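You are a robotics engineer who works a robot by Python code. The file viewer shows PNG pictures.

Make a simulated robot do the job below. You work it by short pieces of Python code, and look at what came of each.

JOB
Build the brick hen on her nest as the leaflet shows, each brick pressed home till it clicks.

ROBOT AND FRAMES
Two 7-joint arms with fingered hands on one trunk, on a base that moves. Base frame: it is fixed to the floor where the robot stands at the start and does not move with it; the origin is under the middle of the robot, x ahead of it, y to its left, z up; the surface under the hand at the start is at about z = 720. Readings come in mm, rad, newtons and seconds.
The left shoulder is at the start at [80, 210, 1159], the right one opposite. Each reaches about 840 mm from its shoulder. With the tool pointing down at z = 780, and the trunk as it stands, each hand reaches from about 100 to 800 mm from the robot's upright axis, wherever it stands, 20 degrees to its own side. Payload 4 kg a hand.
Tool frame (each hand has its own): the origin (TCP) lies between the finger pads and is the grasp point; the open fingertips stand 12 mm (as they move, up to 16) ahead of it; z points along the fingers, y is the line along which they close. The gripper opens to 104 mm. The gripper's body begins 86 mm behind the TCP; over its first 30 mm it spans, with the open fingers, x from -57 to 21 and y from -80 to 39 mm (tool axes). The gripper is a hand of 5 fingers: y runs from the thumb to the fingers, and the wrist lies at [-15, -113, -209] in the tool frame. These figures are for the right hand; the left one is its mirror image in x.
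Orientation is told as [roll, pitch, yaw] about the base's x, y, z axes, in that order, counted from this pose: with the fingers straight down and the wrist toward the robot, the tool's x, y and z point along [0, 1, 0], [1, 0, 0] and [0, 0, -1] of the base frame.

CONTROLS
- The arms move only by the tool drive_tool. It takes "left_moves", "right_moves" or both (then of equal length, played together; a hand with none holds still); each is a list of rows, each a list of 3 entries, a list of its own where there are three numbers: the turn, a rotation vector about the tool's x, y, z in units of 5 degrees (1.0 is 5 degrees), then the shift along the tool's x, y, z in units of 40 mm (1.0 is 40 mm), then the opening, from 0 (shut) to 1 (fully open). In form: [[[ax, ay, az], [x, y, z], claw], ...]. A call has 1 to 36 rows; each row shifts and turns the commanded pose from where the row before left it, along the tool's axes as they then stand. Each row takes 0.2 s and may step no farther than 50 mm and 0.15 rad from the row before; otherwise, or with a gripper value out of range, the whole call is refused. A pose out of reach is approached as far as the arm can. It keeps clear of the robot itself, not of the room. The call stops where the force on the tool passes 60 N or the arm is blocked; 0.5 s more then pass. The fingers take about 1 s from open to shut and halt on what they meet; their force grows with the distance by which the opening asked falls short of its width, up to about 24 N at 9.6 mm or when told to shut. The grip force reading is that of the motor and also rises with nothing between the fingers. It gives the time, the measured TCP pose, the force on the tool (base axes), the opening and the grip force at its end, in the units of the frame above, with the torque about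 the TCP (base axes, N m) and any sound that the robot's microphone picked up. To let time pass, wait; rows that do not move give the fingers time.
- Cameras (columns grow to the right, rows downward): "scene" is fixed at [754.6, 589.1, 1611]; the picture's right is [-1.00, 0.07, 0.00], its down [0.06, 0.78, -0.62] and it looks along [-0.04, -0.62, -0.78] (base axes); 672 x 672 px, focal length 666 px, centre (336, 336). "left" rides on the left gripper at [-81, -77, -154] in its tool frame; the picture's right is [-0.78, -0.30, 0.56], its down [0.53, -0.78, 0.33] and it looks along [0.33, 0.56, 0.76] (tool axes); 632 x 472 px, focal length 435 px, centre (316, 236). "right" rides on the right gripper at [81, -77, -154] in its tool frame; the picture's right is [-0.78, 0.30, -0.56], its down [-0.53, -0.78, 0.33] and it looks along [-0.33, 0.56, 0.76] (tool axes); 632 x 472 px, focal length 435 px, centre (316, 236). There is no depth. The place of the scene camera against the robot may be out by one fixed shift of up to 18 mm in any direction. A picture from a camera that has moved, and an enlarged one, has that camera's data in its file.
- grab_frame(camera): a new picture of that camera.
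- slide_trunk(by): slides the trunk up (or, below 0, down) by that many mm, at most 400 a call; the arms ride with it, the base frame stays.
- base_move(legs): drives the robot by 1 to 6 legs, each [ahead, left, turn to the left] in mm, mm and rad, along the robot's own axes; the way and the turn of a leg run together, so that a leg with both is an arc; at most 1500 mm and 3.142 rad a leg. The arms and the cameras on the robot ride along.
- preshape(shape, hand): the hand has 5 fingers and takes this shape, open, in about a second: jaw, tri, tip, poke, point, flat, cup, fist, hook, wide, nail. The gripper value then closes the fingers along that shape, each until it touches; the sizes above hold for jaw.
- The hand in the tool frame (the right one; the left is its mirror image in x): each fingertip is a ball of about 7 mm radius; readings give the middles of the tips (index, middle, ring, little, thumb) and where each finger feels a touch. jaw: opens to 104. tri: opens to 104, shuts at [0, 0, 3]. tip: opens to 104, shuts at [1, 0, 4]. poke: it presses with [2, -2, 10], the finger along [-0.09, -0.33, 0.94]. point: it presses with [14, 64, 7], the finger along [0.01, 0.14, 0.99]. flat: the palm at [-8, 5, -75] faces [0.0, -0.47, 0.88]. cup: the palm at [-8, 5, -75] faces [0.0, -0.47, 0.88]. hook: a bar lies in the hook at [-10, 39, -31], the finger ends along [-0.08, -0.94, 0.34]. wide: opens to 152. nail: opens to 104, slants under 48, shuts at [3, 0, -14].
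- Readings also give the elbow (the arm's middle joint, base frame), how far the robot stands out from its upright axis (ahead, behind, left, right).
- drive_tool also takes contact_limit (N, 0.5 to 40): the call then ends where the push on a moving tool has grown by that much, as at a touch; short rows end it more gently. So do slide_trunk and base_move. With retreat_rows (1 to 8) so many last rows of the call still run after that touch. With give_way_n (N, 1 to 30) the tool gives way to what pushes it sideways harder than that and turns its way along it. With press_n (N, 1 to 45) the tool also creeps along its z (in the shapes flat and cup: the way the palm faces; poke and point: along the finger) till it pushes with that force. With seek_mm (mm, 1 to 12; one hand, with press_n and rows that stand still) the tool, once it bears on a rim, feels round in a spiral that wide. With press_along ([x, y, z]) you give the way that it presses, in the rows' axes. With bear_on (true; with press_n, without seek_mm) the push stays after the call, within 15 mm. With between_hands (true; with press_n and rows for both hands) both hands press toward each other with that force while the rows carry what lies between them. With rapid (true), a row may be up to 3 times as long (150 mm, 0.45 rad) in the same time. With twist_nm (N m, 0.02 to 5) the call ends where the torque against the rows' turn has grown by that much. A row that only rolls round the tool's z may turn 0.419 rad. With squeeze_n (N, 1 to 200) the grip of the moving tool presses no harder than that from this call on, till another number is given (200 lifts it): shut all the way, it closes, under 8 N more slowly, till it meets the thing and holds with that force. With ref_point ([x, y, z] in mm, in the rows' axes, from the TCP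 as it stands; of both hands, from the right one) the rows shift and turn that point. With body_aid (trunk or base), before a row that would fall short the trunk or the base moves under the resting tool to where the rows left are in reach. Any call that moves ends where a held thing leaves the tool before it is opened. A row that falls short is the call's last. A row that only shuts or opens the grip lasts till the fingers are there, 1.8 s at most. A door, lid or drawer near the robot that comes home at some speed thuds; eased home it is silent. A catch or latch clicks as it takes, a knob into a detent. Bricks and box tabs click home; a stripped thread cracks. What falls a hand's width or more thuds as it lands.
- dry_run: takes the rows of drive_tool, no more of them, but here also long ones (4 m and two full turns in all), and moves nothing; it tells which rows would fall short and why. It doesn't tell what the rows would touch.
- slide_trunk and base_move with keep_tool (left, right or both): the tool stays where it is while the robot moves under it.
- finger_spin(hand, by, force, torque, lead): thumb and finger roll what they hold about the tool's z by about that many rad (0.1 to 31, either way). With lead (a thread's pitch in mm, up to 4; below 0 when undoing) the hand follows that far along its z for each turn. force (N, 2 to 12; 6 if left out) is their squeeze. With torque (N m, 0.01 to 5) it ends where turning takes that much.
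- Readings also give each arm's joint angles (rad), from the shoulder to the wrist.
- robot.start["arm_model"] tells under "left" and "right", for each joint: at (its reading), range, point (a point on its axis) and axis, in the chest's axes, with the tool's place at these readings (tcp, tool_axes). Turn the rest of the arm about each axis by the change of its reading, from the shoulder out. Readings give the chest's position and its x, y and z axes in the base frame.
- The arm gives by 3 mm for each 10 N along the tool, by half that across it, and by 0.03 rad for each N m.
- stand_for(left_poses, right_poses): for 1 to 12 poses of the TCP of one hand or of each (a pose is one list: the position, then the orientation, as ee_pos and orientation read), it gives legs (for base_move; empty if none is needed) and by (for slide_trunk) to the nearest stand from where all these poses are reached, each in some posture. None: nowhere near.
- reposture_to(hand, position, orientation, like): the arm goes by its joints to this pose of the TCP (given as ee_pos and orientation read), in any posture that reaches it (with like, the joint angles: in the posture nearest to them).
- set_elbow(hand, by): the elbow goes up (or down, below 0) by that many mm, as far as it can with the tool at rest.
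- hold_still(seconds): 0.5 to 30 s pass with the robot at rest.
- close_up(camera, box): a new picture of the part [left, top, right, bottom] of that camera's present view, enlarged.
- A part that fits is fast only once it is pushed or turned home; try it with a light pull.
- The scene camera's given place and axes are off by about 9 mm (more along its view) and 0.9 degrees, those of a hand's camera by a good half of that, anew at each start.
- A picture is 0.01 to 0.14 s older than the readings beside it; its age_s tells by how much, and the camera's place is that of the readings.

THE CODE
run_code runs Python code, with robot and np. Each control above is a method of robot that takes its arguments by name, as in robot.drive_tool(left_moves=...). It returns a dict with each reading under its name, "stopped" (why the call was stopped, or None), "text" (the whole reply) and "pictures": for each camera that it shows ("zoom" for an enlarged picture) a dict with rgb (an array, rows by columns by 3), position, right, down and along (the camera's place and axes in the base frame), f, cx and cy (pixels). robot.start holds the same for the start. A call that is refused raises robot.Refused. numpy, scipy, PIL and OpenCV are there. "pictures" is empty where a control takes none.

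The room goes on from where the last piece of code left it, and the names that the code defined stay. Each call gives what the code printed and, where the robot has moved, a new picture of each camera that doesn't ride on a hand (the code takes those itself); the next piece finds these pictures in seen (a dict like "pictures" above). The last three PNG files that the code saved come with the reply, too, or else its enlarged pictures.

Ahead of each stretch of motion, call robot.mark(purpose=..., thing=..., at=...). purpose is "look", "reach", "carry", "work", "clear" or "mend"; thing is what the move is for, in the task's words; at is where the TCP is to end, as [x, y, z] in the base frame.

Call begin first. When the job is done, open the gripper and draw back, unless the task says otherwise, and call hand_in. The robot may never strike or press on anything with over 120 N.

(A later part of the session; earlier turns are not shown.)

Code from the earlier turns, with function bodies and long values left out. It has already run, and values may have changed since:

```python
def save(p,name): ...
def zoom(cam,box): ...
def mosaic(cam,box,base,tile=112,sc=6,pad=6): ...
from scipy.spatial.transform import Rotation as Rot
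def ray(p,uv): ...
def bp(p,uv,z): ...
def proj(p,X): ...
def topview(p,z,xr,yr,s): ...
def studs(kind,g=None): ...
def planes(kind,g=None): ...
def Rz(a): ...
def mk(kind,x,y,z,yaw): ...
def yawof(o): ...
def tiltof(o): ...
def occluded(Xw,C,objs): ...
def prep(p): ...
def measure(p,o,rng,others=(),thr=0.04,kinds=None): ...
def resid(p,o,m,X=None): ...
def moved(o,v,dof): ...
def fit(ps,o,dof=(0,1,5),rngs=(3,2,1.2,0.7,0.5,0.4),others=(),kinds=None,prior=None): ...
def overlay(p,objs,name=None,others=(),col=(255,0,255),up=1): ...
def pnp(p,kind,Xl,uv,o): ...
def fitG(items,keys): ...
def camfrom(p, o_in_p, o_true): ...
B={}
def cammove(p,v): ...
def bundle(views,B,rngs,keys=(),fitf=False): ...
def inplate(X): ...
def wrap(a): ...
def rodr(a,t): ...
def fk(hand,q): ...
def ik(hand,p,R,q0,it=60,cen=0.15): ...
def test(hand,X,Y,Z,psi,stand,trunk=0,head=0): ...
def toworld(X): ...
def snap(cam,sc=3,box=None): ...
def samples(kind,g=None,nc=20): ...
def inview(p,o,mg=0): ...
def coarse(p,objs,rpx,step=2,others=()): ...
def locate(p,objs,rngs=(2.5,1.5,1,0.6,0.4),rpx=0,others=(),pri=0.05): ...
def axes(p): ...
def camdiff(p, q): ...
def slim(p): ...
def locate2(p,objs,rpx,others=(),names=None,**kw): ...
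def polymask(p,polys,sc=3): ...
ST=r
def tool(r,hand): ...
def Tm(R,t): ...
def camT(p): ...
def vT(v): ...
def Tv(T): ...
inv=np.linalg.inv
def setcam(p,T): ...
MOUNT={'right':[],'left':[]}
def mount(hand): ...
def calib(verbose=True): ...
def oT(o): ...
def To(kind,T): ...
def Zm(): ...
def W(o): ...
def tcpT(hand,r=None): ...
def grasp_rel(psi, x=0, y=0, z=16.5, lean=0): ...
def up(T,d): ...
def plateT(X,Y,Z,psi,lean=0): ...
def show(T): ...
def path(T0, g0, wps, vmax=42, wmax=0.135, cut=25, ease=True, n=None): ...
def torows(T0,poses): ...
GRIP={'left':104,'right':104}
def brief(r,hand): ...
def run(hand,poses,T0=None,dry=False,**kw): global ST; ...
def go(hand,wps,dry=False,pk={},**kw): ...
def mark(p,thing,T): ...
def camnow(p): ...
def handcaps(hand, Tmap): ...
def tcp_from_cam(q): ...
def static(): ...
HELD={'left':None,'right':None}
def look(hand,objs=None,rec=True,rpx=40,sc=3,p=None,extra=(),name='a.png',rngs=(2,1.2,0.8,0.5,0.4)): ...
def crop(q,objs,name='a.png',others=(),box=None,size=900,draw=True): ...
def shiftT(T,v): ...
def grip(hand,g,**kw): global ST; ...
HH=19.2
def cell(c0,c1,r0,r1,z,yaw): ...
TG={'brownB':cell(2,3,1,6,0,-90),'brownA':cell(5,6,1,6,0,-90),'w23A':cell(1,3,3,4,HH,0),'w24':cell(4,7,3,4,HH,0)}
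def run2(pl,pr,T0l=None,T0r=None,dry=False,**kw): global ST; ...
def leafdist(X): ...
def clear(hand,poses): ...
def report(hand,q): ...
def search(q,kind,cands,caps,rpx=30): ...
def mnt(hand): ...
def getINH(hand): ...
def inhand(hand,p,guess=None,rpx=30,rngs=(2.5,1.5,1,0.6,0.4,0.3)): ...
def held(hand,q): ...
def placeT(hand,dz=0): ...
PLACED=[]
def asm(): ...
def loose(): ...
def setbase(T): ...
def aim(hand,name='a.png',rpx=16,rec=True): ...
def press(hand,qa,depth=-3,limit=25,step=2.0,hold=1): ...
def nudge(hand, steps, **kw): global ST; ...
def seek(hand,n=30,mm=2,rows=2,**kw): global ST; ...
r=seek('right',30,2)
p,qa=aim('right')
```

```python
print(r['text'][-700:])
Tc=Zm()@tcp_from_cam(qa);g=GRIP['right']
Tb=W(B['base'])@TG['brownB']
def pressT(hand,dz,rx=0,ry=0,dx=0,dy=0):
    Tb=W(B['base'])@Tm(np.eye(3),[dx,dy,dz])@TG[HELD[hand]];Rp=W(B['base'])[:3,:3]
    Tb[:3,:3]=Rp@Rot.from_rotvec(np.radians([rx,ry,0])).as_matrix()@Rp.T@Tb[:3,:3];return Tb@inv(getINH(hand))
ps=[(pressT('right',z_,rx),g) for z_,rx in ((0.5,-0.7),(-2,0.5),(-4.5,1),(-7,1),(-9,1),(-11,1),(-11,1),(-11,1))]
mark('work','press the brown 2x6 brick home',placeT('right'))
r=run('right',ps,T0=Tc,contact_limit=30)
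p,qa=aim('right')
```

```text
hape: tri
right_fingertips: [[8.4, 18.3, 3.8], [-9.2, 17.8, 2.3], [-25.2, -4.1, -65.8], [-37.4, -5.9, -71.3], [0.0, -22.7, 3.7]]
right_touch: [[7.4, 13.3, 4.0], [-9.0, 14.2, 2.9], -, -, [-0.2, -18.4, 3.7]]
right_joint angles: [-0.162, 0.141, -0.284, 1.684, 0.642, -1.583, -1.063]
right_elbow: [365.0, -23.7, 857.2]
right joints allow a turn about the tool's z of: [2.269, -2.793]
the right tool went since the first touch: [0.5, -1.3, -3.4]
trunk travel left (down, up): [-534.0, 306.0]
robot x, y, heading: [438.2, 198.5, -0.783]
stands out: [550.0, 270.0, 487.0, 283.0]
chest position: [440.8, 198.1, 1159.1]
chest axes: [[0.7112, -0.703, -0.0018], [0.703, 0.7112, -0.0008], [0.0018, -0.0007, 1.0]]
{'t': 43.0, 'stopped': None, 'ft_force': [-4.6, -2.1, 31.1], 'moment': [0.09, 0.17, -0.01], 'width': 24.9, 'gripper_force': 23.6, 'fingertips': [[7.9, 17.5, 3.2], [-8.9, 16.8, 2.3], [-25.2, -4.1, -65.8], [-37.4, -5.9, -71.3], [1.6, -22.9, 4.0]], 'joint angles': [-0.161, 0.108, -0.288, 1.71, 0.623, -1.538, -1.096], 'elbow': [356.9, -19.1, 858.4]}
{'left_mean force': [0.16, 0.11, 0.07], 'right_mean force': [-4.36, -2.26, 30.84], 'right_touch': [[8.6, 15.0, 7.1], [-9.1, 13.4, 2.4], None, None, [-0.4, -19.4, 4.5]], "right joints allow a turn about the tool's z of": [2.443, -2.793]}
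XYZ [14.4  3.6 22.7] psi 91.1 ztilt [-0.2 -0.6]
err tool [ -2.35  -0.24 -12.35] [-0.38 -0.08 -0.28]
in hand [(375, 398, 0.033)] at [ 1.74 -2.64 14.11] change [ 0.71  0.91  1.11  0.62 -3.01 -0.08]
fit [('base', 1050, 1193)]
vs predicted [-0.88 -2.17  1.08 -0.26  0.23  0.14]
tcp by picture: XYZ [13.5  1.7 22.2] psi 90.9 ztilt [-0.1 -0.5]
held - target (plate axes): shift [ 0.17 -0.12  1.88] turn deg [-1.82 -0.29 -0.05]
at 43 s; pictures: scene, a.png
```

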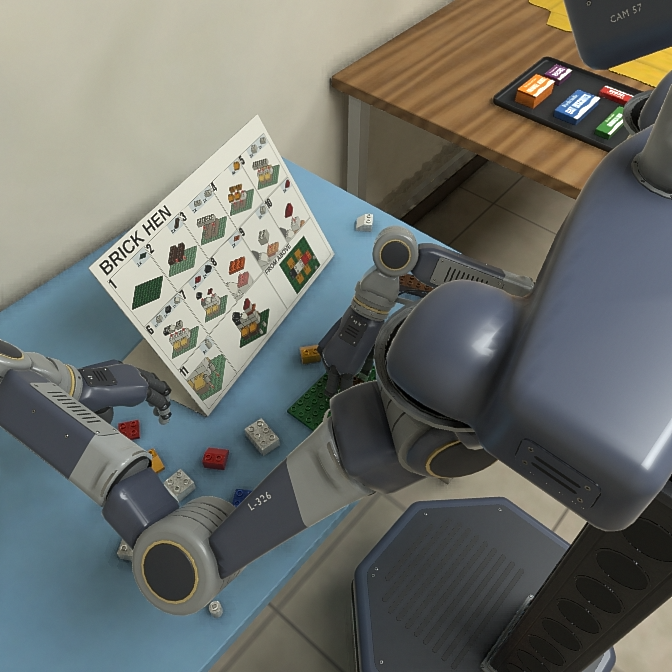

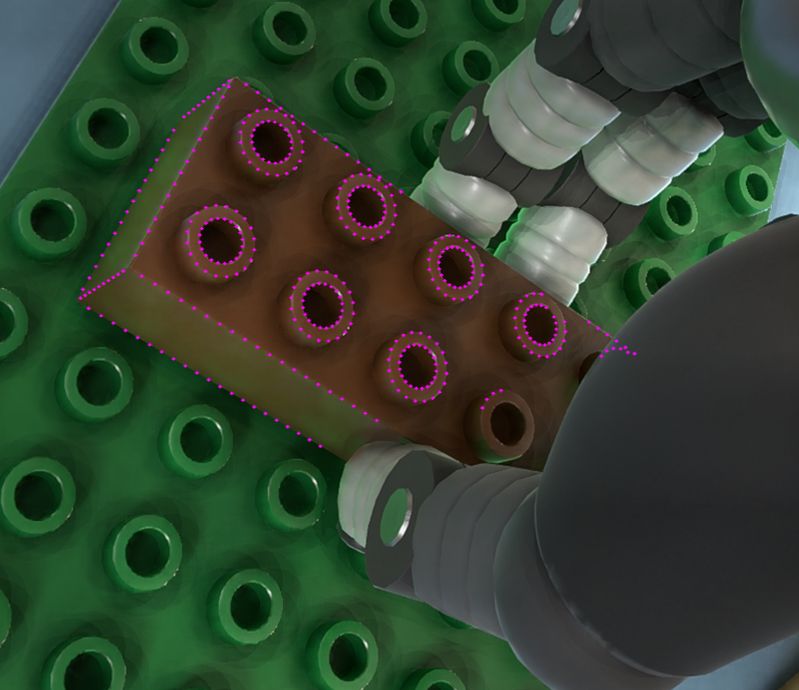

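```python
Rt=tcpT('right')[:3,:3]
r=nudge('right',[(0,0,6),(0,0,6.5)])
Tc=tcpT('right')
mark('work','press the high end of the brown brick home',plateT(16,-32,40,90))
ps=[(Tc,42)]*3+path(Tc,42,[(plateT(15,-2,46,90),42),(plateT(16,-20,54,90),20),(plateT(16,-32,50,90),0)],vmax=14,cut=5)+[(plateT(16,-32,50,90),0)]*1
r=run('right',ps,T0=Tc)
HELD['right']=None;PLACED.append('brownB');setbase(oT(B['base']))
p,qa=look('right',objs=[B['base']],rpx=24,rec=False)
def check(q,n,hand,rpx=0):
    caps=handcaps(hand,tcp_from_cam(q));o=fit(q,dict(B[n]),range(6),rngs=(2.5,1.5,1,0.6,0.4,0.3),others=caps+[x for x in asm() if x is not B[n]])
    e=inv(oT(B['base']))@oT(o);t=TG[n];print(n,o['q'],'shift',e[:3,3]-t[:3,3],'turn',np.degrees(Rot.from_matrix(e[:3,:3]@t[:3,:3].T).as_rotvec()));return o
o=check(qa,'brownB','right');crop(qa,[o],others=handcaps('right',tcp_from_cam(qa)),size=800)
```

```text
{'t': 43.7, 'stopped': None, 'ft_force': [-0.6, -1.6, 6.5], 'moment': [-0.02, 0.07, 0.03], 'width': 24.8, 'gripper_force': 24.2, 'fingertips': [[7.7, 17.5, 4.1], [-9.4, 17.4, 2.6], [-25.2, -4.1, -65.8], [-37.4, -5.9, -71.3], [0.3, -22.5, 3.1]], 'joint angles': [-0.162, 0.11, -0.29, 1.719, 0.618, -1.55, -1.087], 'elbow': [356.0, -18.4, 861.2]}
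{'right_touch': [[7.3, 12.8, 3.7], [-9.3, 13.4, 2.6], None, None, [-1.0, -17.4, 3.3]], "right joints allow a turn about the tool's z of": [2.443, -2.967]}
XYZ [15.7  3.7 22.4] psi 90.9 ztilt [ 0.4 -0.8]
force plate axes [1.58 0.65 6.5 ]
{'t': 47.5, 'stopped': None, 'ft_force': [0.4, 0.6, -0.6], 'moment': [0.02, 0.0, -0.02], 'width': 0.0, 'gripper_force': 0.6, 'fingertips': [[9.2, 3.2, 4.3], [-8.0, 8.1, 4.2], [-25.3, -6.5, -55.0], [-36.5, -7.8, -61.4], [-0.2, -7.9, 3.0]], 'joint angles': [-0.178, 0.01, -0.304, 1.899, 0.581, -1.59, -1.016], 'elbow': [332.5, -2.4, 859.2]}
{"right joints allow a turn about the tool's z of": [2.094, -3.142]}
XYZ [ 16.6 -32.2  48.8] psi 90.3 ztilt [-0.2 -0.3]
err tool [ 0.23 -0.59  1.19] [-0.22  0.25 -0.34]
fit [('base', 873, 987)]
vs predicted [-0.51 -1.88  0.74 -0.28  0.6   0.62]
tcp by picture: XYZ [ 14.4 -34.   48.4] psi 90.1 ztilt [-0.2 -0.2]
brownB [(114, 124, 0.033)] shift [ 0.03 -0.08  1.45] turn [-1.97 -0.39 -0.06]
at 47 s; pictures: scene, a.png
```

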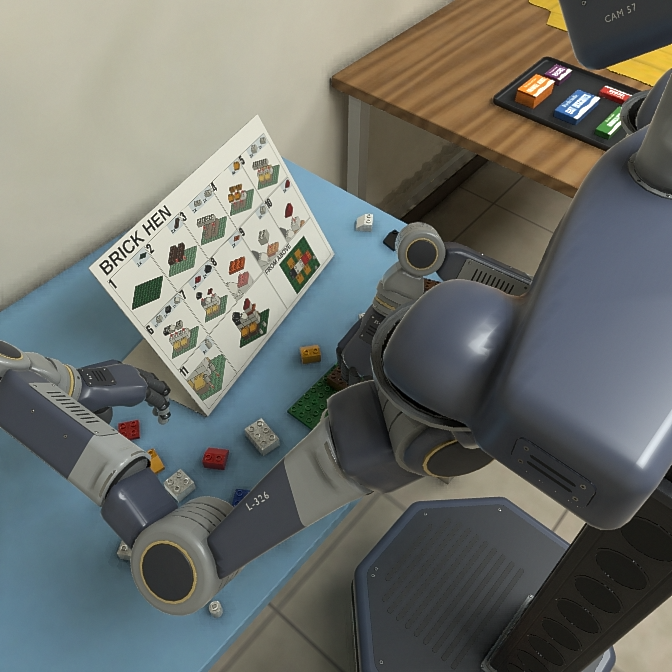

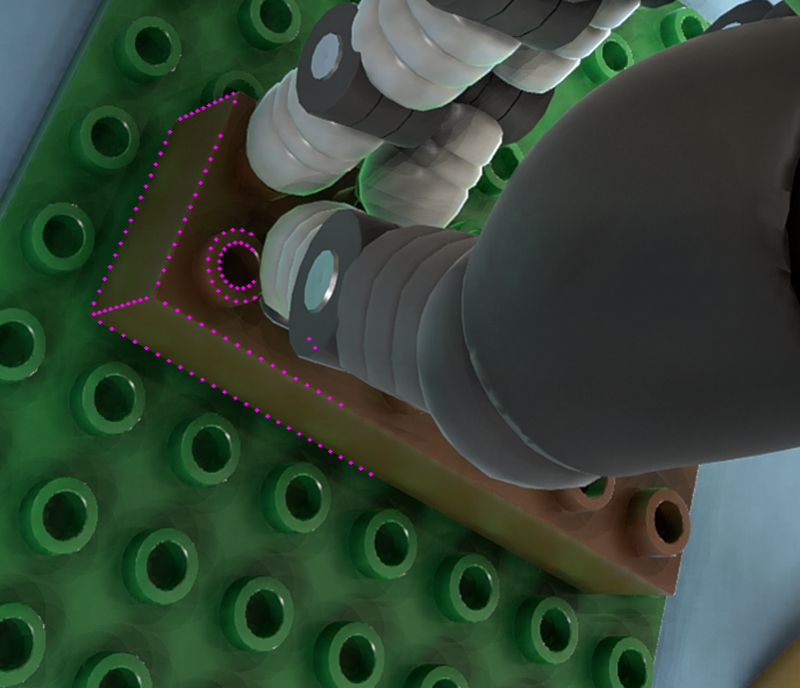

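```python
Tc=Zm()@tcp_from_cam(qa)
ps=[(plateT(16,-32,z_,90),0) for z_ in (45,42,39,36,33,30,27,25,25,25)]
r=run('right',ps,T0=Tc,contact_limit=35)
p,qa=look('right',objs=[B['base']],rpx=24,rec=False)
o=check(qa,'brownB','right');crop(qa,[o],others=handcaps('right',tcp_from_cam(qa)),size=800)
```

```text
{'t': 49.9, 'stopped': "stopped in row 10 (right hand): the force on the tool changed by as much as was asked; the commanded pose now lies on the row's line, as far along as the tool got", 'ft_force': [0.4, -1.3, 3.7], 'moment': [0.0, 0.01, 0.01], 'width': 0.0, 'gripper_force': 24.2, 'fingertips': [[7.5, 1.4, 4.5], [-9.1, 0.8, 1.7], [-24.8, -5.1, -65.4], [-37.3, -5.6, -70.0], [-0.2, 0.8, 0.4]], 'joint angles': [-0.175, 0.003, -0.3, 1.88, 0.588, -1.559, -1.045], 'elbow': [331.4, -1.8, 859.0]}
{'left_mean force': [0.17, 0.17, 0.29], 'right_mean force': [-3.94, 4.76, 35.04], "right joints allow a turn about the tool's z of": [2.094, -3.142], 'stopped in row 10 (right hand)': "the force on the tool changed by as much as was asked; the commanded pose now lies on the row's line, as far along as the tool got"}
XYZ [ 14.7 -29.6  41.8] psi 90.3 ztilt [-0.9  0.4]
err tool [ -2.39   1.29 -16.81] [-0.91 -0.38 -0.34]
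fit [('base', 927, 1003)]
vs predicted [-0.51 -1.53  1.32 -0.69  0.36  0.68]
tcp by picture: XYZ [ 12.6 -31.1  41.8] psi 90.3 ztilt [-1.   0.4]
brownB [(165, 195, 0.035)] shift [ 0.25 -0.11  1.21] turn [ 0.03 -2.77  0.01]
at 50 s; pictures: scene, a.png
```

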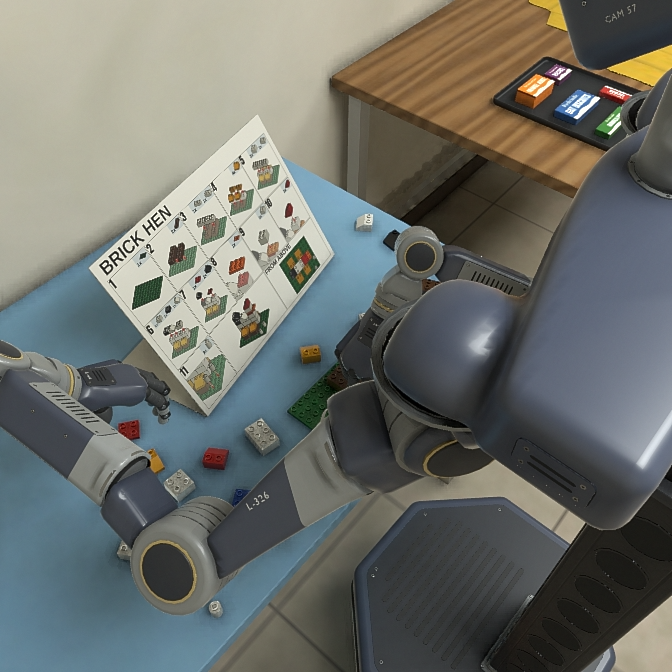

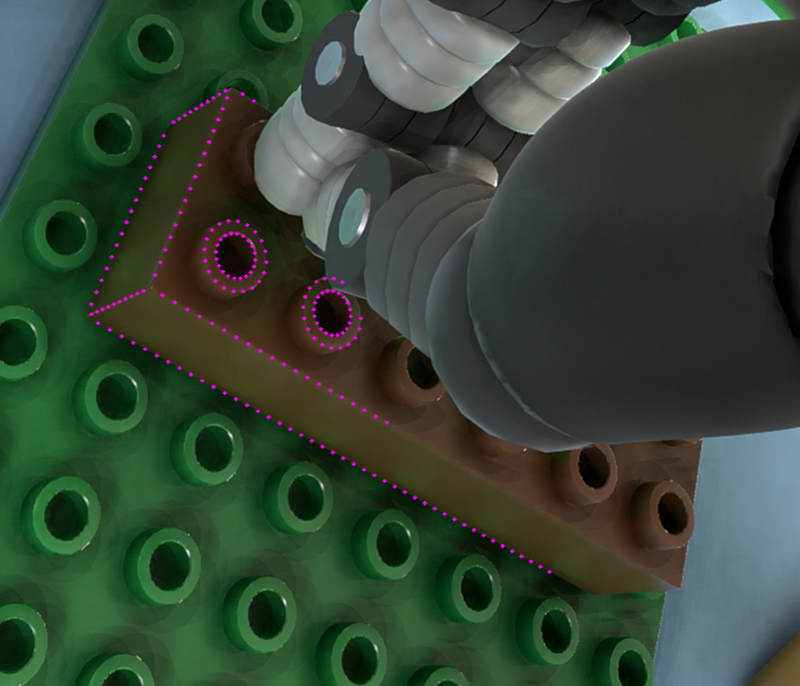

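```python
Tc=Zm()@tcp_from_cam(qa)
ps=[(plateT(14,-29,48,90),0),(plateT(19,-15,49,90),0),(plateT(24,-1,47,90),0)]+[(plateT(24.5,-0.5,z_,90),0) for z_ in (43,39,35,31,27,24,21,19,17,17)]
mark('work','press the brown brick home',plateT(24,0,40,90))
r=run('right',ps,T0=Tc,contact_limit=40)
p,qa=look('right',objs=[B['base']],rpx=24,rec=False)
o=check(qa,'brownB','right');crop(qa,[o],others=handcaps('right',tcp_from_cam(qa)),size=800)
```

```text
{'t': 53.4, 'stopped': "stopped in row 11 (right hand): the force on the tool changed by as much as was asked; the commanded pose now lies on the row's line, as far along as the tool got", 'ft_force': [0.5, -0.6, 2.2], 'moment': [-0.04, -0.01, 0.02], 'width': 0.0, 'gripper_force': 24.0, 'fingertips': [[6.5, 1.9, 4.1], [-9.1, 0.8, 1.7], [-24.8, -5.1, -65.4], [-37.3, -5.6, -70.0], [-1.0, -0.1, -0.2]], 'joint angles': [-0.145, 0.089, -0.269, 1.792, 0.634, -1.59, -1.089], 'elbow': [351.7, -13.4, 856.7]}
{"right joints allow a turn about the tool's z of": [2.269, -2.967], 'heard': 'click', 'stopped in row 11 (right hand)': "the force on the tool changed by as much as was asked; the commanded pose now lies on the row's line, as far along as the tool got"}
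XYZ [23.1  0.  41. ] psi 90.6 ztilt [-1.  -0.1]
err tool [ -0.51   1.42 -24.  ] [-0.96  0.08 -0.57]
fit [('base', 1230, 1331)]
vs predicted [-1.35 -2.27  0.7  -0.73  0.11  0.38]
tcp by picture: XYZ [21.7 -1.2 40.1] psi 90.4 ztilt [-1.  0.]
brownB [(261, 311, 0.038)] shift [ 0.11 -0.04  0.32] turn [-0.02 -0.12 -0.01]
at 54 s; pictures: scene, a.png
```

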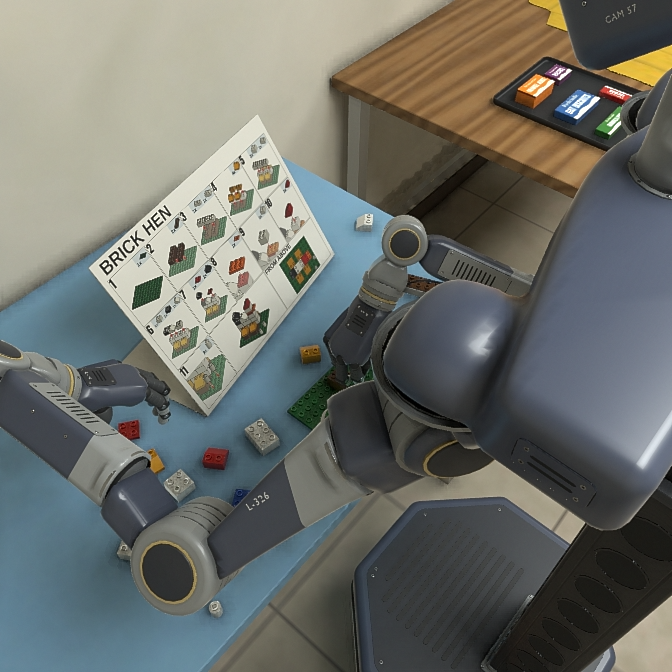

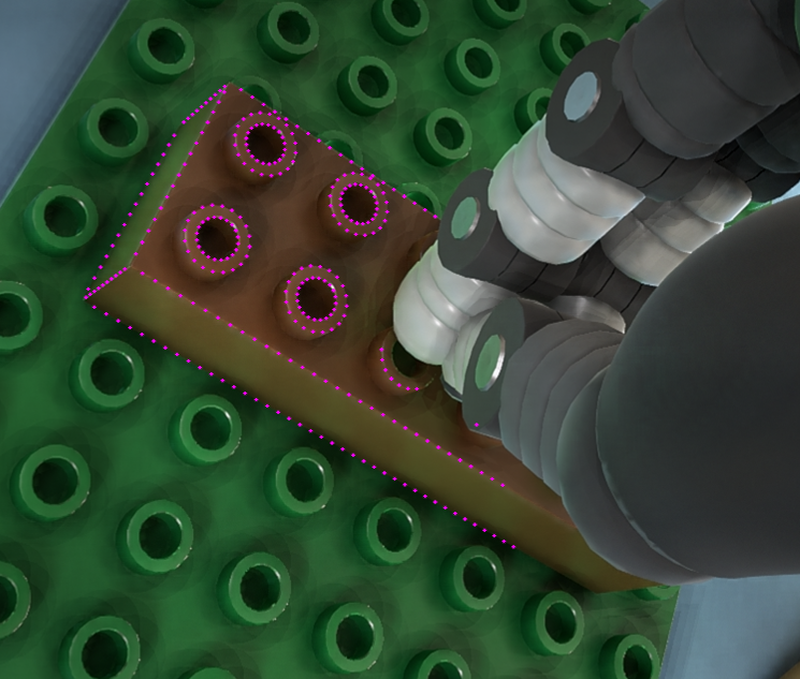

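```python
HB=6.45
TG={'brownB':cell(5,6,1,6,0,-90),'brownA':cell(2,3,1,6,0,-90),'w23A':cell(1,3,3,4,HH,0),'w24':cell(4,7,3,4,HH,0)}
def rebase(hand,p,qa,extra=()):
    _,ql=look(hand,objs=loose(),p=p,extra=extra,rpx=20,rec=True)
    T=camT(ql)@inv(camT(qa))@oT(B['base']);print('plate moved',Tv(inv(oT(B['base']))@T)*[1,1,1,.191,.191,.191]);setbase(T);return ql
ql=rebase('right',p,qa)
Tc=Zm()@tcp_from_cam(ql)
Tg=W(B['brownA'])@grasp_rel(180,0,0,18.7);print(show(Tg))
mark('reach','second brown 2x6 brick',Tg)
ps=path(Tc,0,[(up(Tc,25),5),(plateT(150,35,80,100),45),(up(Tg,45),56),(up(Tg,20),56)]);print(len(ps),clear('right',ps))
r=run('right',ps,T0=Tc)
p,q=look('right',objs=loose())
crop(q,[B['brownA']],others=handcaps('right',tcp_from_cam(q)),size=700)
```

```text
fit [('b23', 88, 97), ('b22', 83, 99), ('b22', 192, 266), ('b22', 176, 271), ('b22', 139, 266), ('b22', 21, 26), ('b22', 170, 270), ('slope', 73, 148), ('slope', 44, 80), ('egg', 80, 92)]
vs predicted [-0.61  0.16  0.34 -0.26  0.02 -0.19]
tcp by picture: XYZ [23.3  0.5 40.1] psi 90.5 ztilt [-1.   0.1]
plate moved [ 1.55  1.61 -0.09  0.02  0.03  0.14]
XYZ [272.5  64.   18.7] psi 109.6 ztilt [-0. -0.]
9 154
{'t': 56.0, 'stopped': None, 'ft_force': [0.4, 0.0, 0.4], 'moment': [-0.01, 0.0, 0.0], 'width': 55.0, 'gripper_force': 0.0, 'fingertips': [[9.1, 34.8, 4.5], [-9.1, 35.1, 3.4], [-25.1, -7.0, -56.0], [-35.8, -8.3, -62.4], [-0.2, -36.1, 2.5]], 'joint angles': [0.92, 0.562, -0.918, 1.389, 1.086, -1.932, -1.777], 'elbow': [315.1, -152.8, 900.7]}
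{"right joints allow a turn about the tool's z of": [3.665, -1.92]}
XYZ [271.6  61.6  37.4] psi 109.4 ztilt [-0.  -0.3]
err tool [1.88 1.64 1.34] [-0.11  0.24  0.16]
fit [('b26', 491, 508), ('b24', 439, 476), ('b23', 193, 375), ('p23', 346, 365), ('p22', 31, 250), ('b22', 98, 240), ('b22', 112, 262), ('b22', 105, 264), ('b22', 44, 89), ('slope', 118, 150), ('slope', 112, 217), ('slope', 76, 175)]
vs predicted [ 0.32  0.   -0.53 -0.31  0.53  0.45]
tcp by picture: XYZ [273.3  61.7  37. ] psi 109.5 ztilt [-0.  -0.3]
at 56 s; pictures: scene, a.png
```

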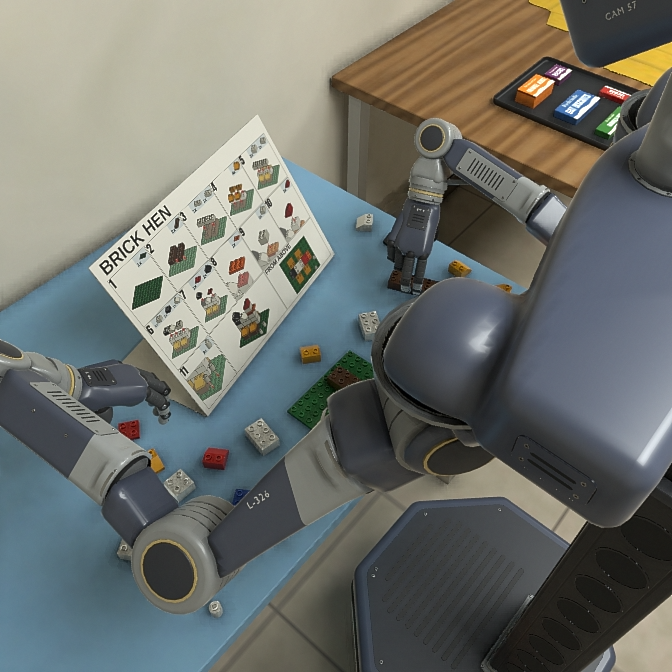

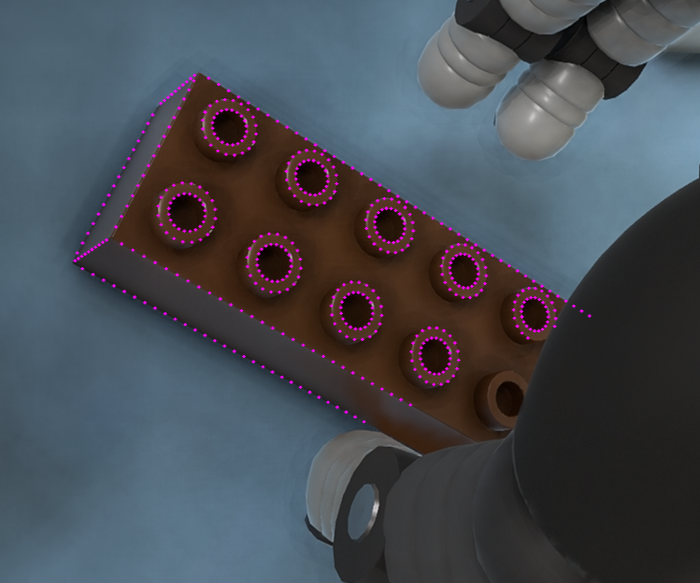

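```python
def take(hand,n,rel,q,g=10,vmax=12,**kw):
    Tc=Zm()@tcp_from_cam(q);Tg=W(B[n])@rel
    r=run(hand,path(Tc,GRIP[hand],[(Tg,GRIP[hand])],vmax=vmax),T0=Tc)
    assert not r['stopped']
    r=grip(hand,g,**kw);HELD[hand]=n
    p=snap(hand);MOUNT[hand].append(inv(tcpT(hand))@camT(p))
    q,o,caps=inhand(hand,p,guess=inv(rel));crop(q,[o],others=caps,size=600,name='b.png')
    print('tilt on table',tiltof(o));return o
o=take('right','brownA',grasp_rel(180,0,0,18.6),q)
assert 20<ST['right_width']<28 and o['q'][0][0]>0.7*o['q'][0][1]
T0=tcpT('right');mark('carry','second brown 2x6 brick to the plate',placeT('right'))
ps=path(T0,10,[(up(T0,45),10),(plateT(130,35,78,100),10),(placeT('right',42),10),(placeT('right',9),10)],cut=18);print(len(ps),show(ps[-1][0]))
r=run('right',ps)
p,qa=aim('right')
```

```text
{'t': 57.1, 'stopped': None, 'ft_force': [0.8, -0.2, 0.5], 'moment': [-0.04, 0.02, -0.01], 'width': 55.0, 'gripper_force': 0.0, 'fingertips': [[9.1, 34.8, 4.5], [-9.1, 35.1, 3.4], [-25.1, -7.0, -56.0], [-35.8, -8.3, -62.4], [-0.2, -36.1, 2.5]], 'joint angles': [0.939, 0.578, -0.991, 1.337, 1.107, -1.862, -1.799], 'elbow': [309.7, -155.4, 899.2]}
{"right joints allow a turn about the tool's z of": [3.491, -1.92]}
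XYZ [271.3  65.4  19.9] psi 109.5 ztilt [ 0.  -0.4]
err tool [-1.75  0.64 -1.3 ] [-0.11  0.36  0.04]
{'t': 58.6, 'stopped': None, 'ft_force': [0.0, 0.8, 0.4], 'moment': [-0.03, 0.03, 0.01], 'width': 22.9, 'gripper_force': 23.8, 'fingertips': [[7.9, 18.5, 4.1], [-9.9, 19.4, 3.6], [-25.0, -6.6, -61.4], [-36.2, -7.9, -66.7], [0.2, -21.2, 2.6]], 'joint angles': [0.939, 0.578, -0.991, 1.337, 1.107, -1.862, -1.799], 'elbow': [309.7, -155.4, 899.2]}
{'left_mean force': [-0.11, 0.04, 0.09], 'right_mean force': [0.04, 0.17, 0.55], 'right_touch': [[7.8, 14.7, 4.4], [-9.2, 15.0, 3.8], None, None, [-0.2, -17.2, 3.1]], "right joints allow a turn about the tool's z of": [3.491, -1.92]}
XYZ [271.5  65.5  20.2] psi 109.4 ztilt [-0.  -0.3]
in hand [(385, 404, 0.025)] at [ 1.46 -0.47 18.96] change [ 1.46  0.47 -0.36  0.14  0.68  0.16]
tilt on table [-0.4   0.25]
11 XYZ [-32.4   1.7  34.4] psi 89.8 ztilt [-0.1 -0.7]
{'t': 61.3, 'stopped': None, 'ft_force': [-0.4, 0.4, -0.7], 'moment': [0.01, 0.02, 0.02], 'width': 23.1, 'gripper_force': 23.9, 'fingertips': [[7.9, 18.5, 4.1], [-9.9, 19.4, 3.6], [-25.6, -5.5, -65.7], [-36.1, -5.4, -71.3], [0.2, -21.2, 2.6]], 'joint angles': [0.44, 0.38, -1.276, 1.688, 0.792, -1.292, -0.721], 'elbow': [368.3, -113.0, 877.6]}
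{'right_touch': [[8.3, 14.1, 3.9], [-8.2, 15.5, 3.8], None, None, [0.3, -17.5, 3.0]], "right joints allow a turn about the tool's z of": [1.571, -2.793]}
XYZ [-32.7  -1.8  32.3] psi 90.2 ztilt [ 0.  -0.1]
err tool [3.5  0.24 2.09] [ 0.15 -0.55 -0.31]
in hand [(377, 400, 0.033)] at [ 0.98 -0.64 19.  ] change [-0.48  0.2  -0.05  0.13  0.73 -0.24]
fit [('base', 508, 596), ('b26', 473, 512)]
vs predicted [ 0.4   0.93  0.44 -0.66  0.37  0.36]
tcp by picture: XYZ [-32.5  -0.5  32. ] psi 90.2 ztilt [ 0.  -0.2]
held - target (plate axes): shift [ 0.12 -1.49  6.55] turn deg [ 1.21 -0.27  0.08]
at 61 s; pictures: scene, b.png, a.png
```

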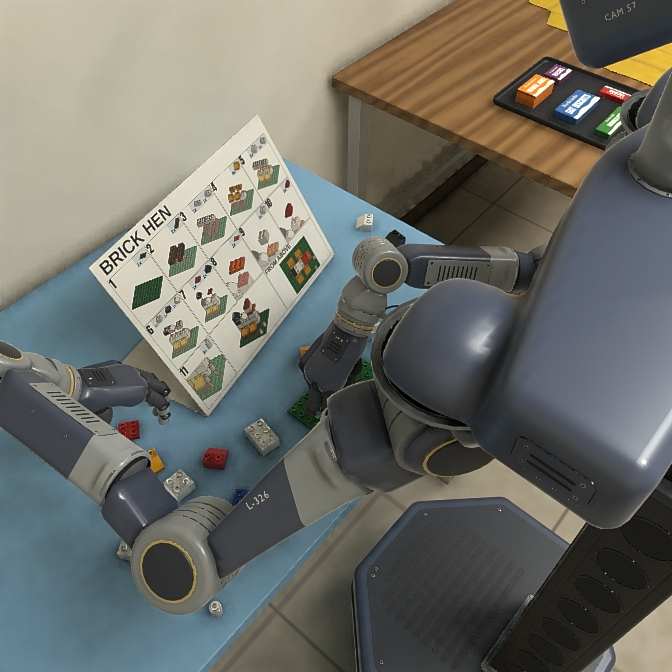

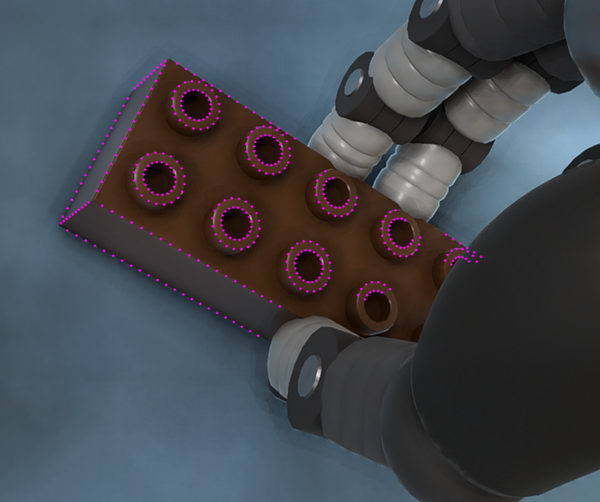

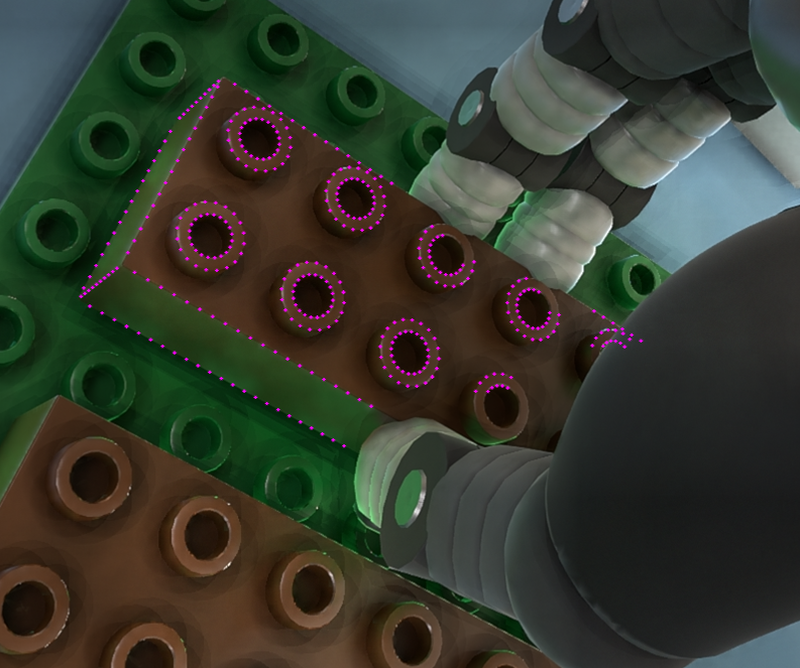

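```python
def setdown(hand,qa,dz=2.8):
    Tc=Zm()@tcp_from_cam(qa);g=GRIP[hand];h0=(inv(oT(B['base']))@oT(held(hand,qa)))[2,3]-TG[HELD[hand]][2,3]
    z1=max(6.0,min(h0,7));ps=path(Tc,g,[(placeT(hand,z1),g)],vmax=3,wmax=0.02,ease=False)+[(placeT(hand,5.2),g),(placeT(hand,4.0),g),(placeT(hand,dz),g)]
    return run(hand,ps,T0=Tc)
r=setdown('right',qa)
p,qa=aim('right')
```

```text
{'t': 62.6, 'stopped': None, 'ft_force': [-1.6, -0.5, 1.5], 'moment': [0.0, 0.05, -0.02], 'width': 23.1, 'gripper_force': 24.2, 'fingertips': [[7.9, 18.5, 4.1], [-9.9, 19.4, 3.6], [-25.6, -5.5, -65.7], [-36.1, -5.4, -71.3], [0.2, -21.2, 2.6]], 'joint angles': [0.431, 0.389, -1.26, 1.66, 0.827, -1.288, -0.735], 'elbow': [366.0, -115.9, 880.8]}
{'right_touch': [[7.8, 15.3, 3.8], [-9.0, 14.5, 4.1], None, None, [-0.6, -16.9, 3.0]], "right joints allow a turn about the tool's z of": [2.269, -2.793]}
XYZ [-32.9   1.5  29. ] psi 90.2 ztilt [-0.4 -1.4]
err tool [-0.04  0.35 -0.82] [-0.18 -0.01 -0.15]
in hand [(383, 401, 0.028)] at [ 0.97 -0.67 18.92] change [ 0.01  0.07  0.05  0.12  0.08 -0.1 ]
fit [('base', 523, 606), ('b26', 487, 513)]
vs predicted [-0.93  0.61 -0.46 -0.2   0.06  0.  ]
tcp by picture: XYZ [-32.4   1.4  29.1] psi 90.1 ztilt [-0.5 -1.5]
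held - target (plate axes): shift [ 0.12 -0.06  3.76] turn deg [ 0.02  0.13 -0.05]
at 63 s; pictures: scene, a.png
```

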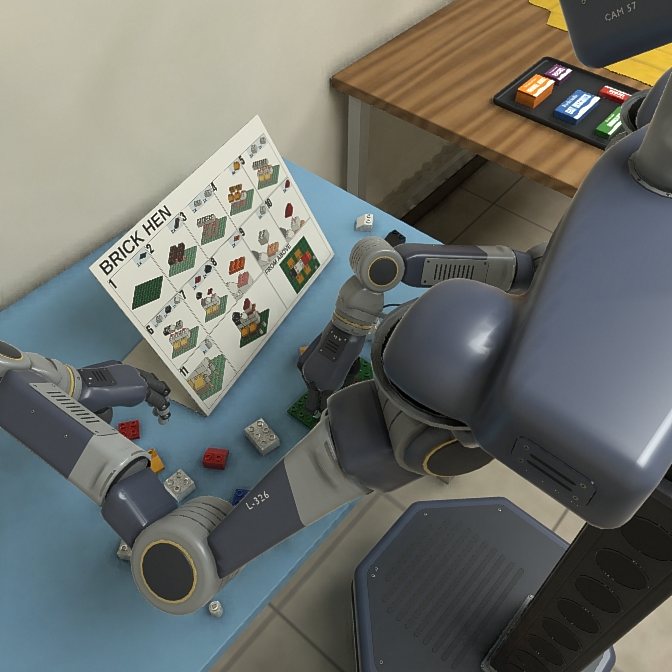

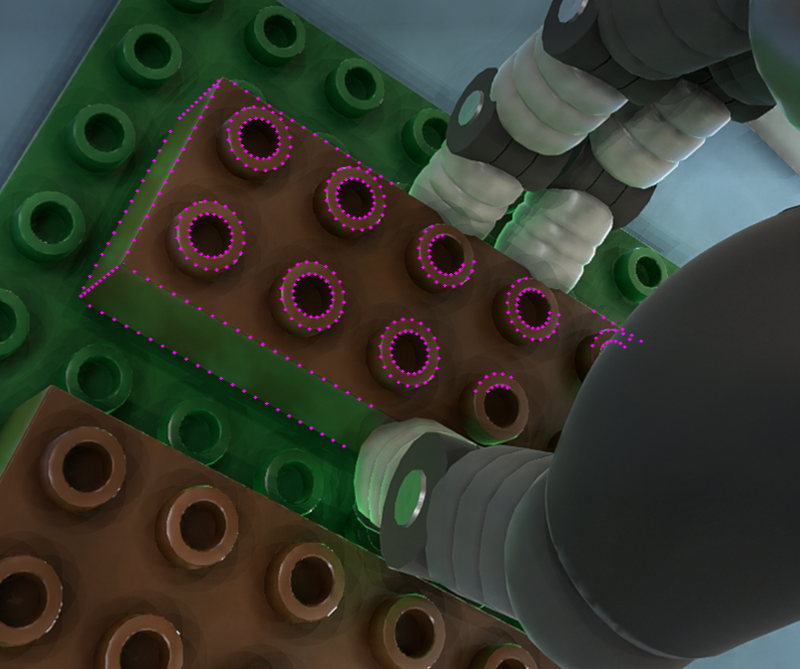

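```python
mark('work','press the second brown brick home',placeT('right'))
r=nudge('right',[(0,0,-3.5)]*8+[(0,0,-2)]*2+[(0,0,0)],contact_limit=40)
p,qa=aim('right')
```

```text
{'t': 64.8, 'stopped': "stopped in row 9 (right hand): the force on the tool changed by as much as was asked; the commanded pose now lies on the row's line, as far along as the tool got", 'ft_force': [1.1, 0.0, 4.6], 'moment': [-0.04, 0.02, 0.0], 'width': 23.0, 'gripper_force': 23.8, 'fingertips': [[9.4, 18.4, 4.1], [-9.7, 17.7, 3.1], [-25.9, -3.3, -66.3], [-36.1, -5.4, -71.3], [0.3, -22.3, 3.1]], 'joint angles': [0.436, 0.375, -1.255, 1.646, 0.824, -1.272, -0.756], 'elbow': [367.7, -110.3, 876.5]}
{'right_touch': [[9.0, 14.4, 3.2], [-9.6, 14.3, 3.2], None, None, [0.6, -18.5, 3.3]], "right joints allow a turn about the tool's z of": [1.92, -2.793], 'heard': 'click', 'stopped in row 9 (right hand)': "the force on the tool changed by as much as was asked; the commanded pose now lies on the row's line, as far along as the tool got"}
XYZ [-32.9   1.8  24.4] psi 89.9 ztilt [-1.  -1.3]
force plate axes [-0.75  0.81  4.6 ]
in hand [(380, 406, 0.03)] at [ 1.39 -1.86 17.71] change [ 0.42  1.23  1.25  0.53 -0.08  0.92]
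fit [('base', 516, 598), ('b26', 439, 463)]
vs predicted [-0.85 -1.47 -0.28 -1.6   1.36  2.4 ]
tcp by picture: XYZ [-33.5   1.8  24.2] psi 89.2 ztilt [-1.  -1.3]
held - target (plate axes): shift [ 0.04 -0.    0.06] turn deg [ 0.1   0.12 -0.04]
at 65 s; pictures: scene, a.png
```

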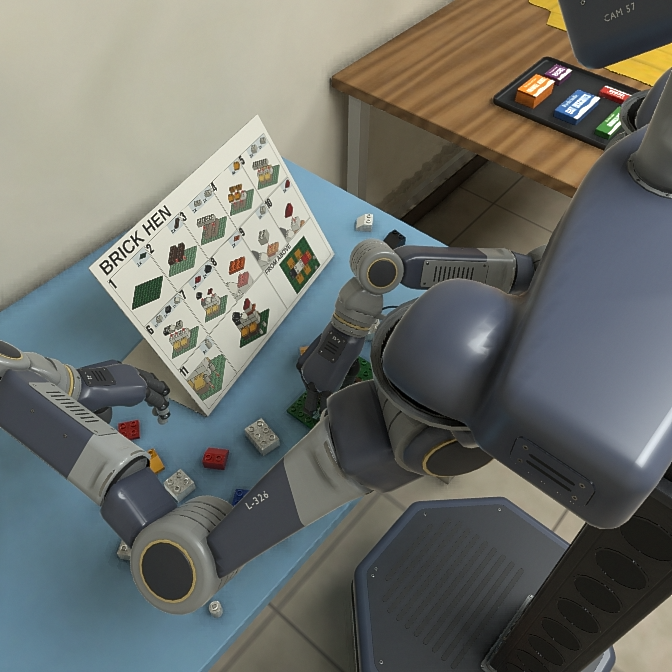

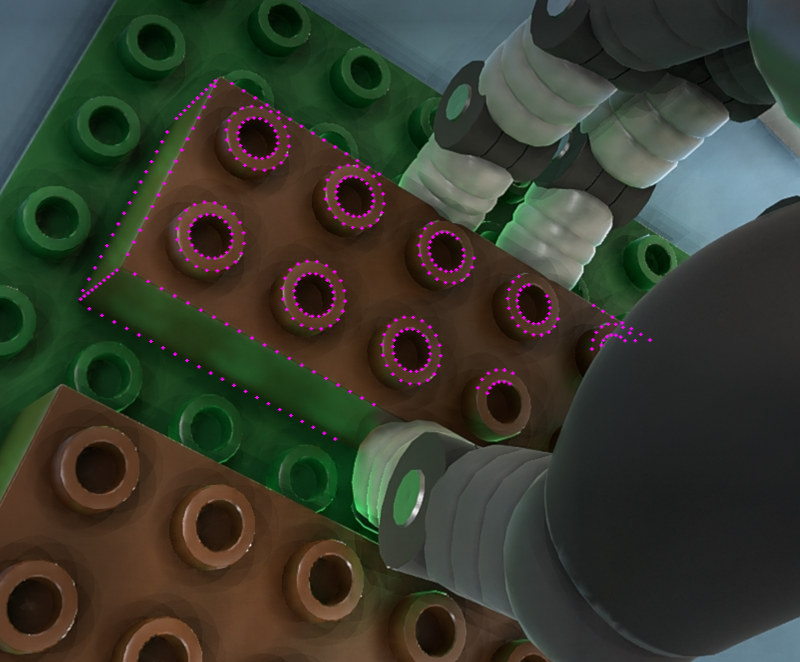

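```python
def release_rows(hand,Tc,g=40,lift=22,center=True):
    c=getINH(hand)[1,3] if center else 0;T1=shiftT(Tc,[0,c*0.7,0])
    return [(up(Tc,1.0),g),(up(T1,1.5),g),(up(T1,2),g),(up(T1,lift*0.35),g)],up(T1,lift*0.35),up(T1,lift)
def placed(hand):
    n=HELD[hand];HELD[hand]=None;PLACED.append(n);setbase(oT(B['base']))
def next_pick(hand,p,qa,n,rel,thing,vias=(),g=56,gopen=40,lift=30,hover=20,dry=False):
    o=held(hand,qa)
    try: ql=rebase(hand,p,qa,extra=[o])
    except Exception as e_: print('no rebase',e_);ql=qa
    Tc=Zm()@tcp_from_cam(ql);rel_,T1,T2=release_rows(hand,Tc,gopen,lift);Tg=W(B[n])@rel
    ps=rel_+path(T1,gopen,[(T2,gopen)]+[(v,g) for v in vias]+[(up(Tg,hover+25),g),(up(Tg,hover),g)],cut=18)
    print('rows',len(ps),'leaflet',clear(hand,ps),show(Tg))
    if dry: return run(hand,ps,T0=Tc,dry=True)
    mark('clear','let go of the placed brick',T2);placed(hand)
    r=run(hand,ps[:len(rel_)],T0=Tc) if False else None
    mark('reach',thing,Tg);r=run(hand,ps,T0=Tc)
    p,q=look(hand,objs=loose());crop(q,[B[n]],others=handcaps(hand,tcp_from_cam(q)),size=600);return q
def brief(r,hand):
    s='t %.1f %s F %s w %.1f gf %.1f'%(r['t'],hand,np.array(r[hand+'_ft_force']),r[hand+'_width'],r[hand+'_gripper_force'])
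    if r['stopped']: s+=' STOP: '+r['stopped'][:110]
    for k_,v in r.items():
        if k_ not in robot.start and k_!='pictures' and 'joints allow' not in k_ and not k_.startswith('stopped') and not k_.startswith('left' if hand=='right' else 'right'): s+=' | %s %s'%(k_,v)
    print(s);print('   ',show(tcpT(hand,r)),'q',np.array(r[hand+'_joint angles']))
rel=grasp_rel(0,8,0,18.2)
q=next_pick('right',p,qa,'w23A',rel,'white 2x3 brick',vias=[plateT(60,35,72,72)],gopen=32,lift=34)
```

```text
fit [('p22', 72, 233), ('b22', 152, 176), ('b22', 199, 225), ('b22', 195, 270), ('b22', 165, 266), ('b22', 44, 52), ('b22', 189, 270), ('slope', 70, 119), ('egg', 84, 92)]
vs predicted [ 1.01  1.09 -0.11  0.06  0.21  0.24]
tcp by picture: XYZ [-33.    3.7  24. ] psi 89.8 ztilt [-1.  -1.3]
plate moved [ 0.57  2.31 -0.08 -0.03  0.01  0.56]
rows 12 leaflet 110 XYZ [147.2  69.9  18.2] psi 51.8 ztilt [ 0. -0.]
t 67.6 right F [ 0.6 -0.2 -0.8] w 55.4 gf 0.0
    XYZ [147.2  69.   38.7] psi 52.3 ztilt [ 0.6 -0.3] q [ 1.06  0.07 -1.12  1.84  0.54 -1.45 -0.83]
err tool [ 0.7  -0.53 -0.49] [ 0.65 -0.17 -0.47]
fit [('b24', 224, 272), ('b23', 355, 390), ('slope', 200, 217)]
vs predicted [-1.73 -1.4  -0.57  0.4   0.33  0.37]
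tcp by picture: XYZ [147.4  68.6  37.9] psi 52.3 ztilt [ 0.7 -0.3]
at 68 s; pictures: scene, a.png
```

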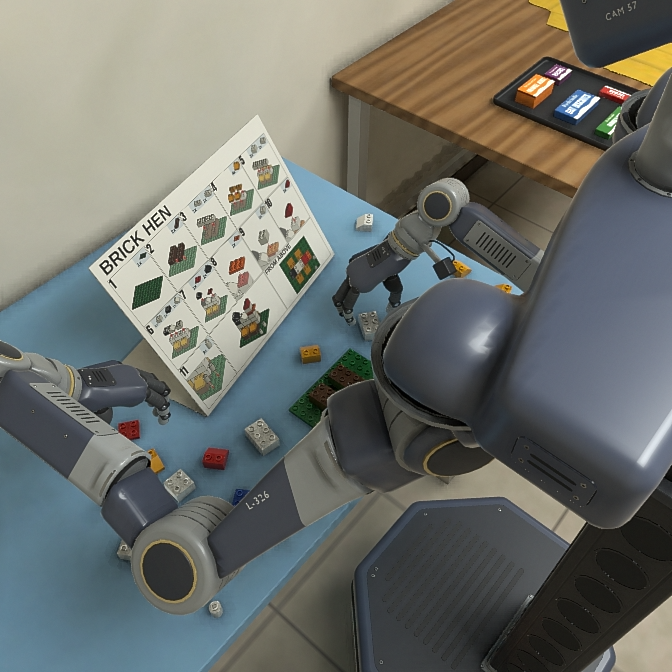

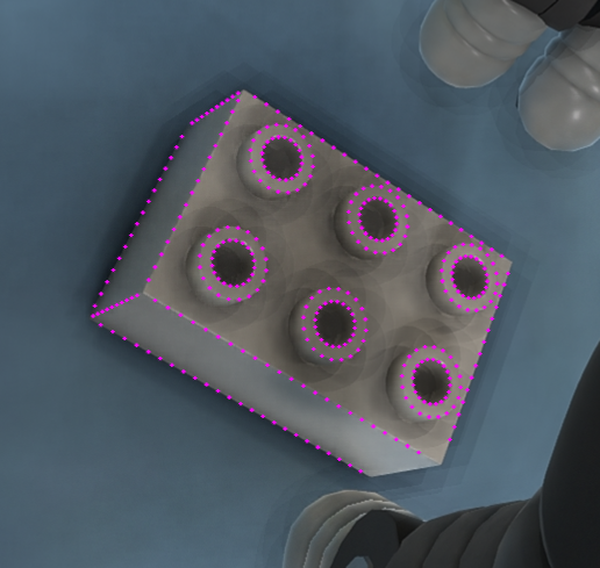

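```python
def carry(hand,thing,vias=(),lift=45,over=35,dz=9,dry=False,**pk):
    T0=tcpT(hand);g=GRIP[hand]
    ps=path(T0,g,[(up(T0,lift),g)]+[(v,g) for v in vias]+[(placeT(hand,over),g),(placeT(hand,dz),g)],cut=18,**pk);print('rows',len(ps),'leaflet',clear(hand,ps),show(ps[-1][0]))
    if dry: return run(hand,ps,dry=True)
    mark('carry',thing,placeT(hand));r=run(hand,ps);assert not r['stopped']
    return aim(hand)
def good(o,lo=20,hi=28,hand='right'): assert lo<ST[hand+'_width']<hi and o['q'][0][0]>0.6*o['q'][0][1]
o=take('right','w23A',rel,q);good(o)
p,qa=carry('right','white 2x3 brick onto the left brown brick',vias=[plateT(50,35,88,25)])
```

```text
t 68.7 right F [-0.5 -1.4  0. ] w 55.4 gf 0.1
    XYZ [148.   69.4  18.8] psi 51.7 ztilt [ 0.4 -0. ] q [ 1.08  0.01 -1.1   1.8   0.51 -1.4  -0.91]
err tool [-0.12 -0.96 -0.56] [ 0.36 -0.22  0.11]
t 70.2 right F [ 0.2 -0.1 -1. ] w 23.4 gf 24.1 | right_mean force [0.05, -0.01, 0.26] | right_touch [[7.8, 14.5, 3.7], [-10.3, 14.9, 4.3], None, None, [-0.4, -17.2, 3.4]]
    XYZ [148.   69.4  19. ] psi 51.7 ztilt [ 0.5 -0. ] q [ 1.08  0.01 -1.1   1.8   0.51 -1.4  -0.91]
in hand [(250, 275, 0.035)] at [ 7.89 -0.25 17.93] change [ 0.11 -0.25  0.27 -0.15 -0.29 -2.  ]
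tilt on table [0.38 0.58]
rows 10 leaflet 122 XYZ [-32.    0.5  52.5] psi 2.0 ztilt [-0.3  0.1]
t 72.7 right F [0.6 0.2 0. ] w 21.5 gf 24.2 | right_touch [[9.2, 13.3, 3.8], [-9.6, 14.9, 3.7], None, None, [-0.7, -16.5, 3.6]]
    XYZ [-34.4   2.7  54.2] psi 1.8 ztilt [-0.8  0.4] q [ 0.89 -0.42 -1.69  1.81 -0.79 -1.29  0.62]
err tool [ 2.29  2.33 -1.69] [-0.29  0.5   0.15]
in hand [(264, 283, 0.031)] at [ 8.12 -1.38 18.21] change [-0.26 -1.1  -0.28 -0.07  0.73  3.9 ]
fit [('base', 532, 677), ('b26', 121, 218), ('b26', 258, 272)]
vs predicted [-3.72 -4.32 -0.06 -1.41  0.41  0.51]
tcp by picture: XYZ [-37.7   3.3  53.6] psi 1.6 ztilt [-0.7  0.3]
held - target (plate axes): shift [-6.03  1.81  9.84] turn deg [0.11 1.17 3.55]
at 73 s; pictures: scene, b.png, a.png
```

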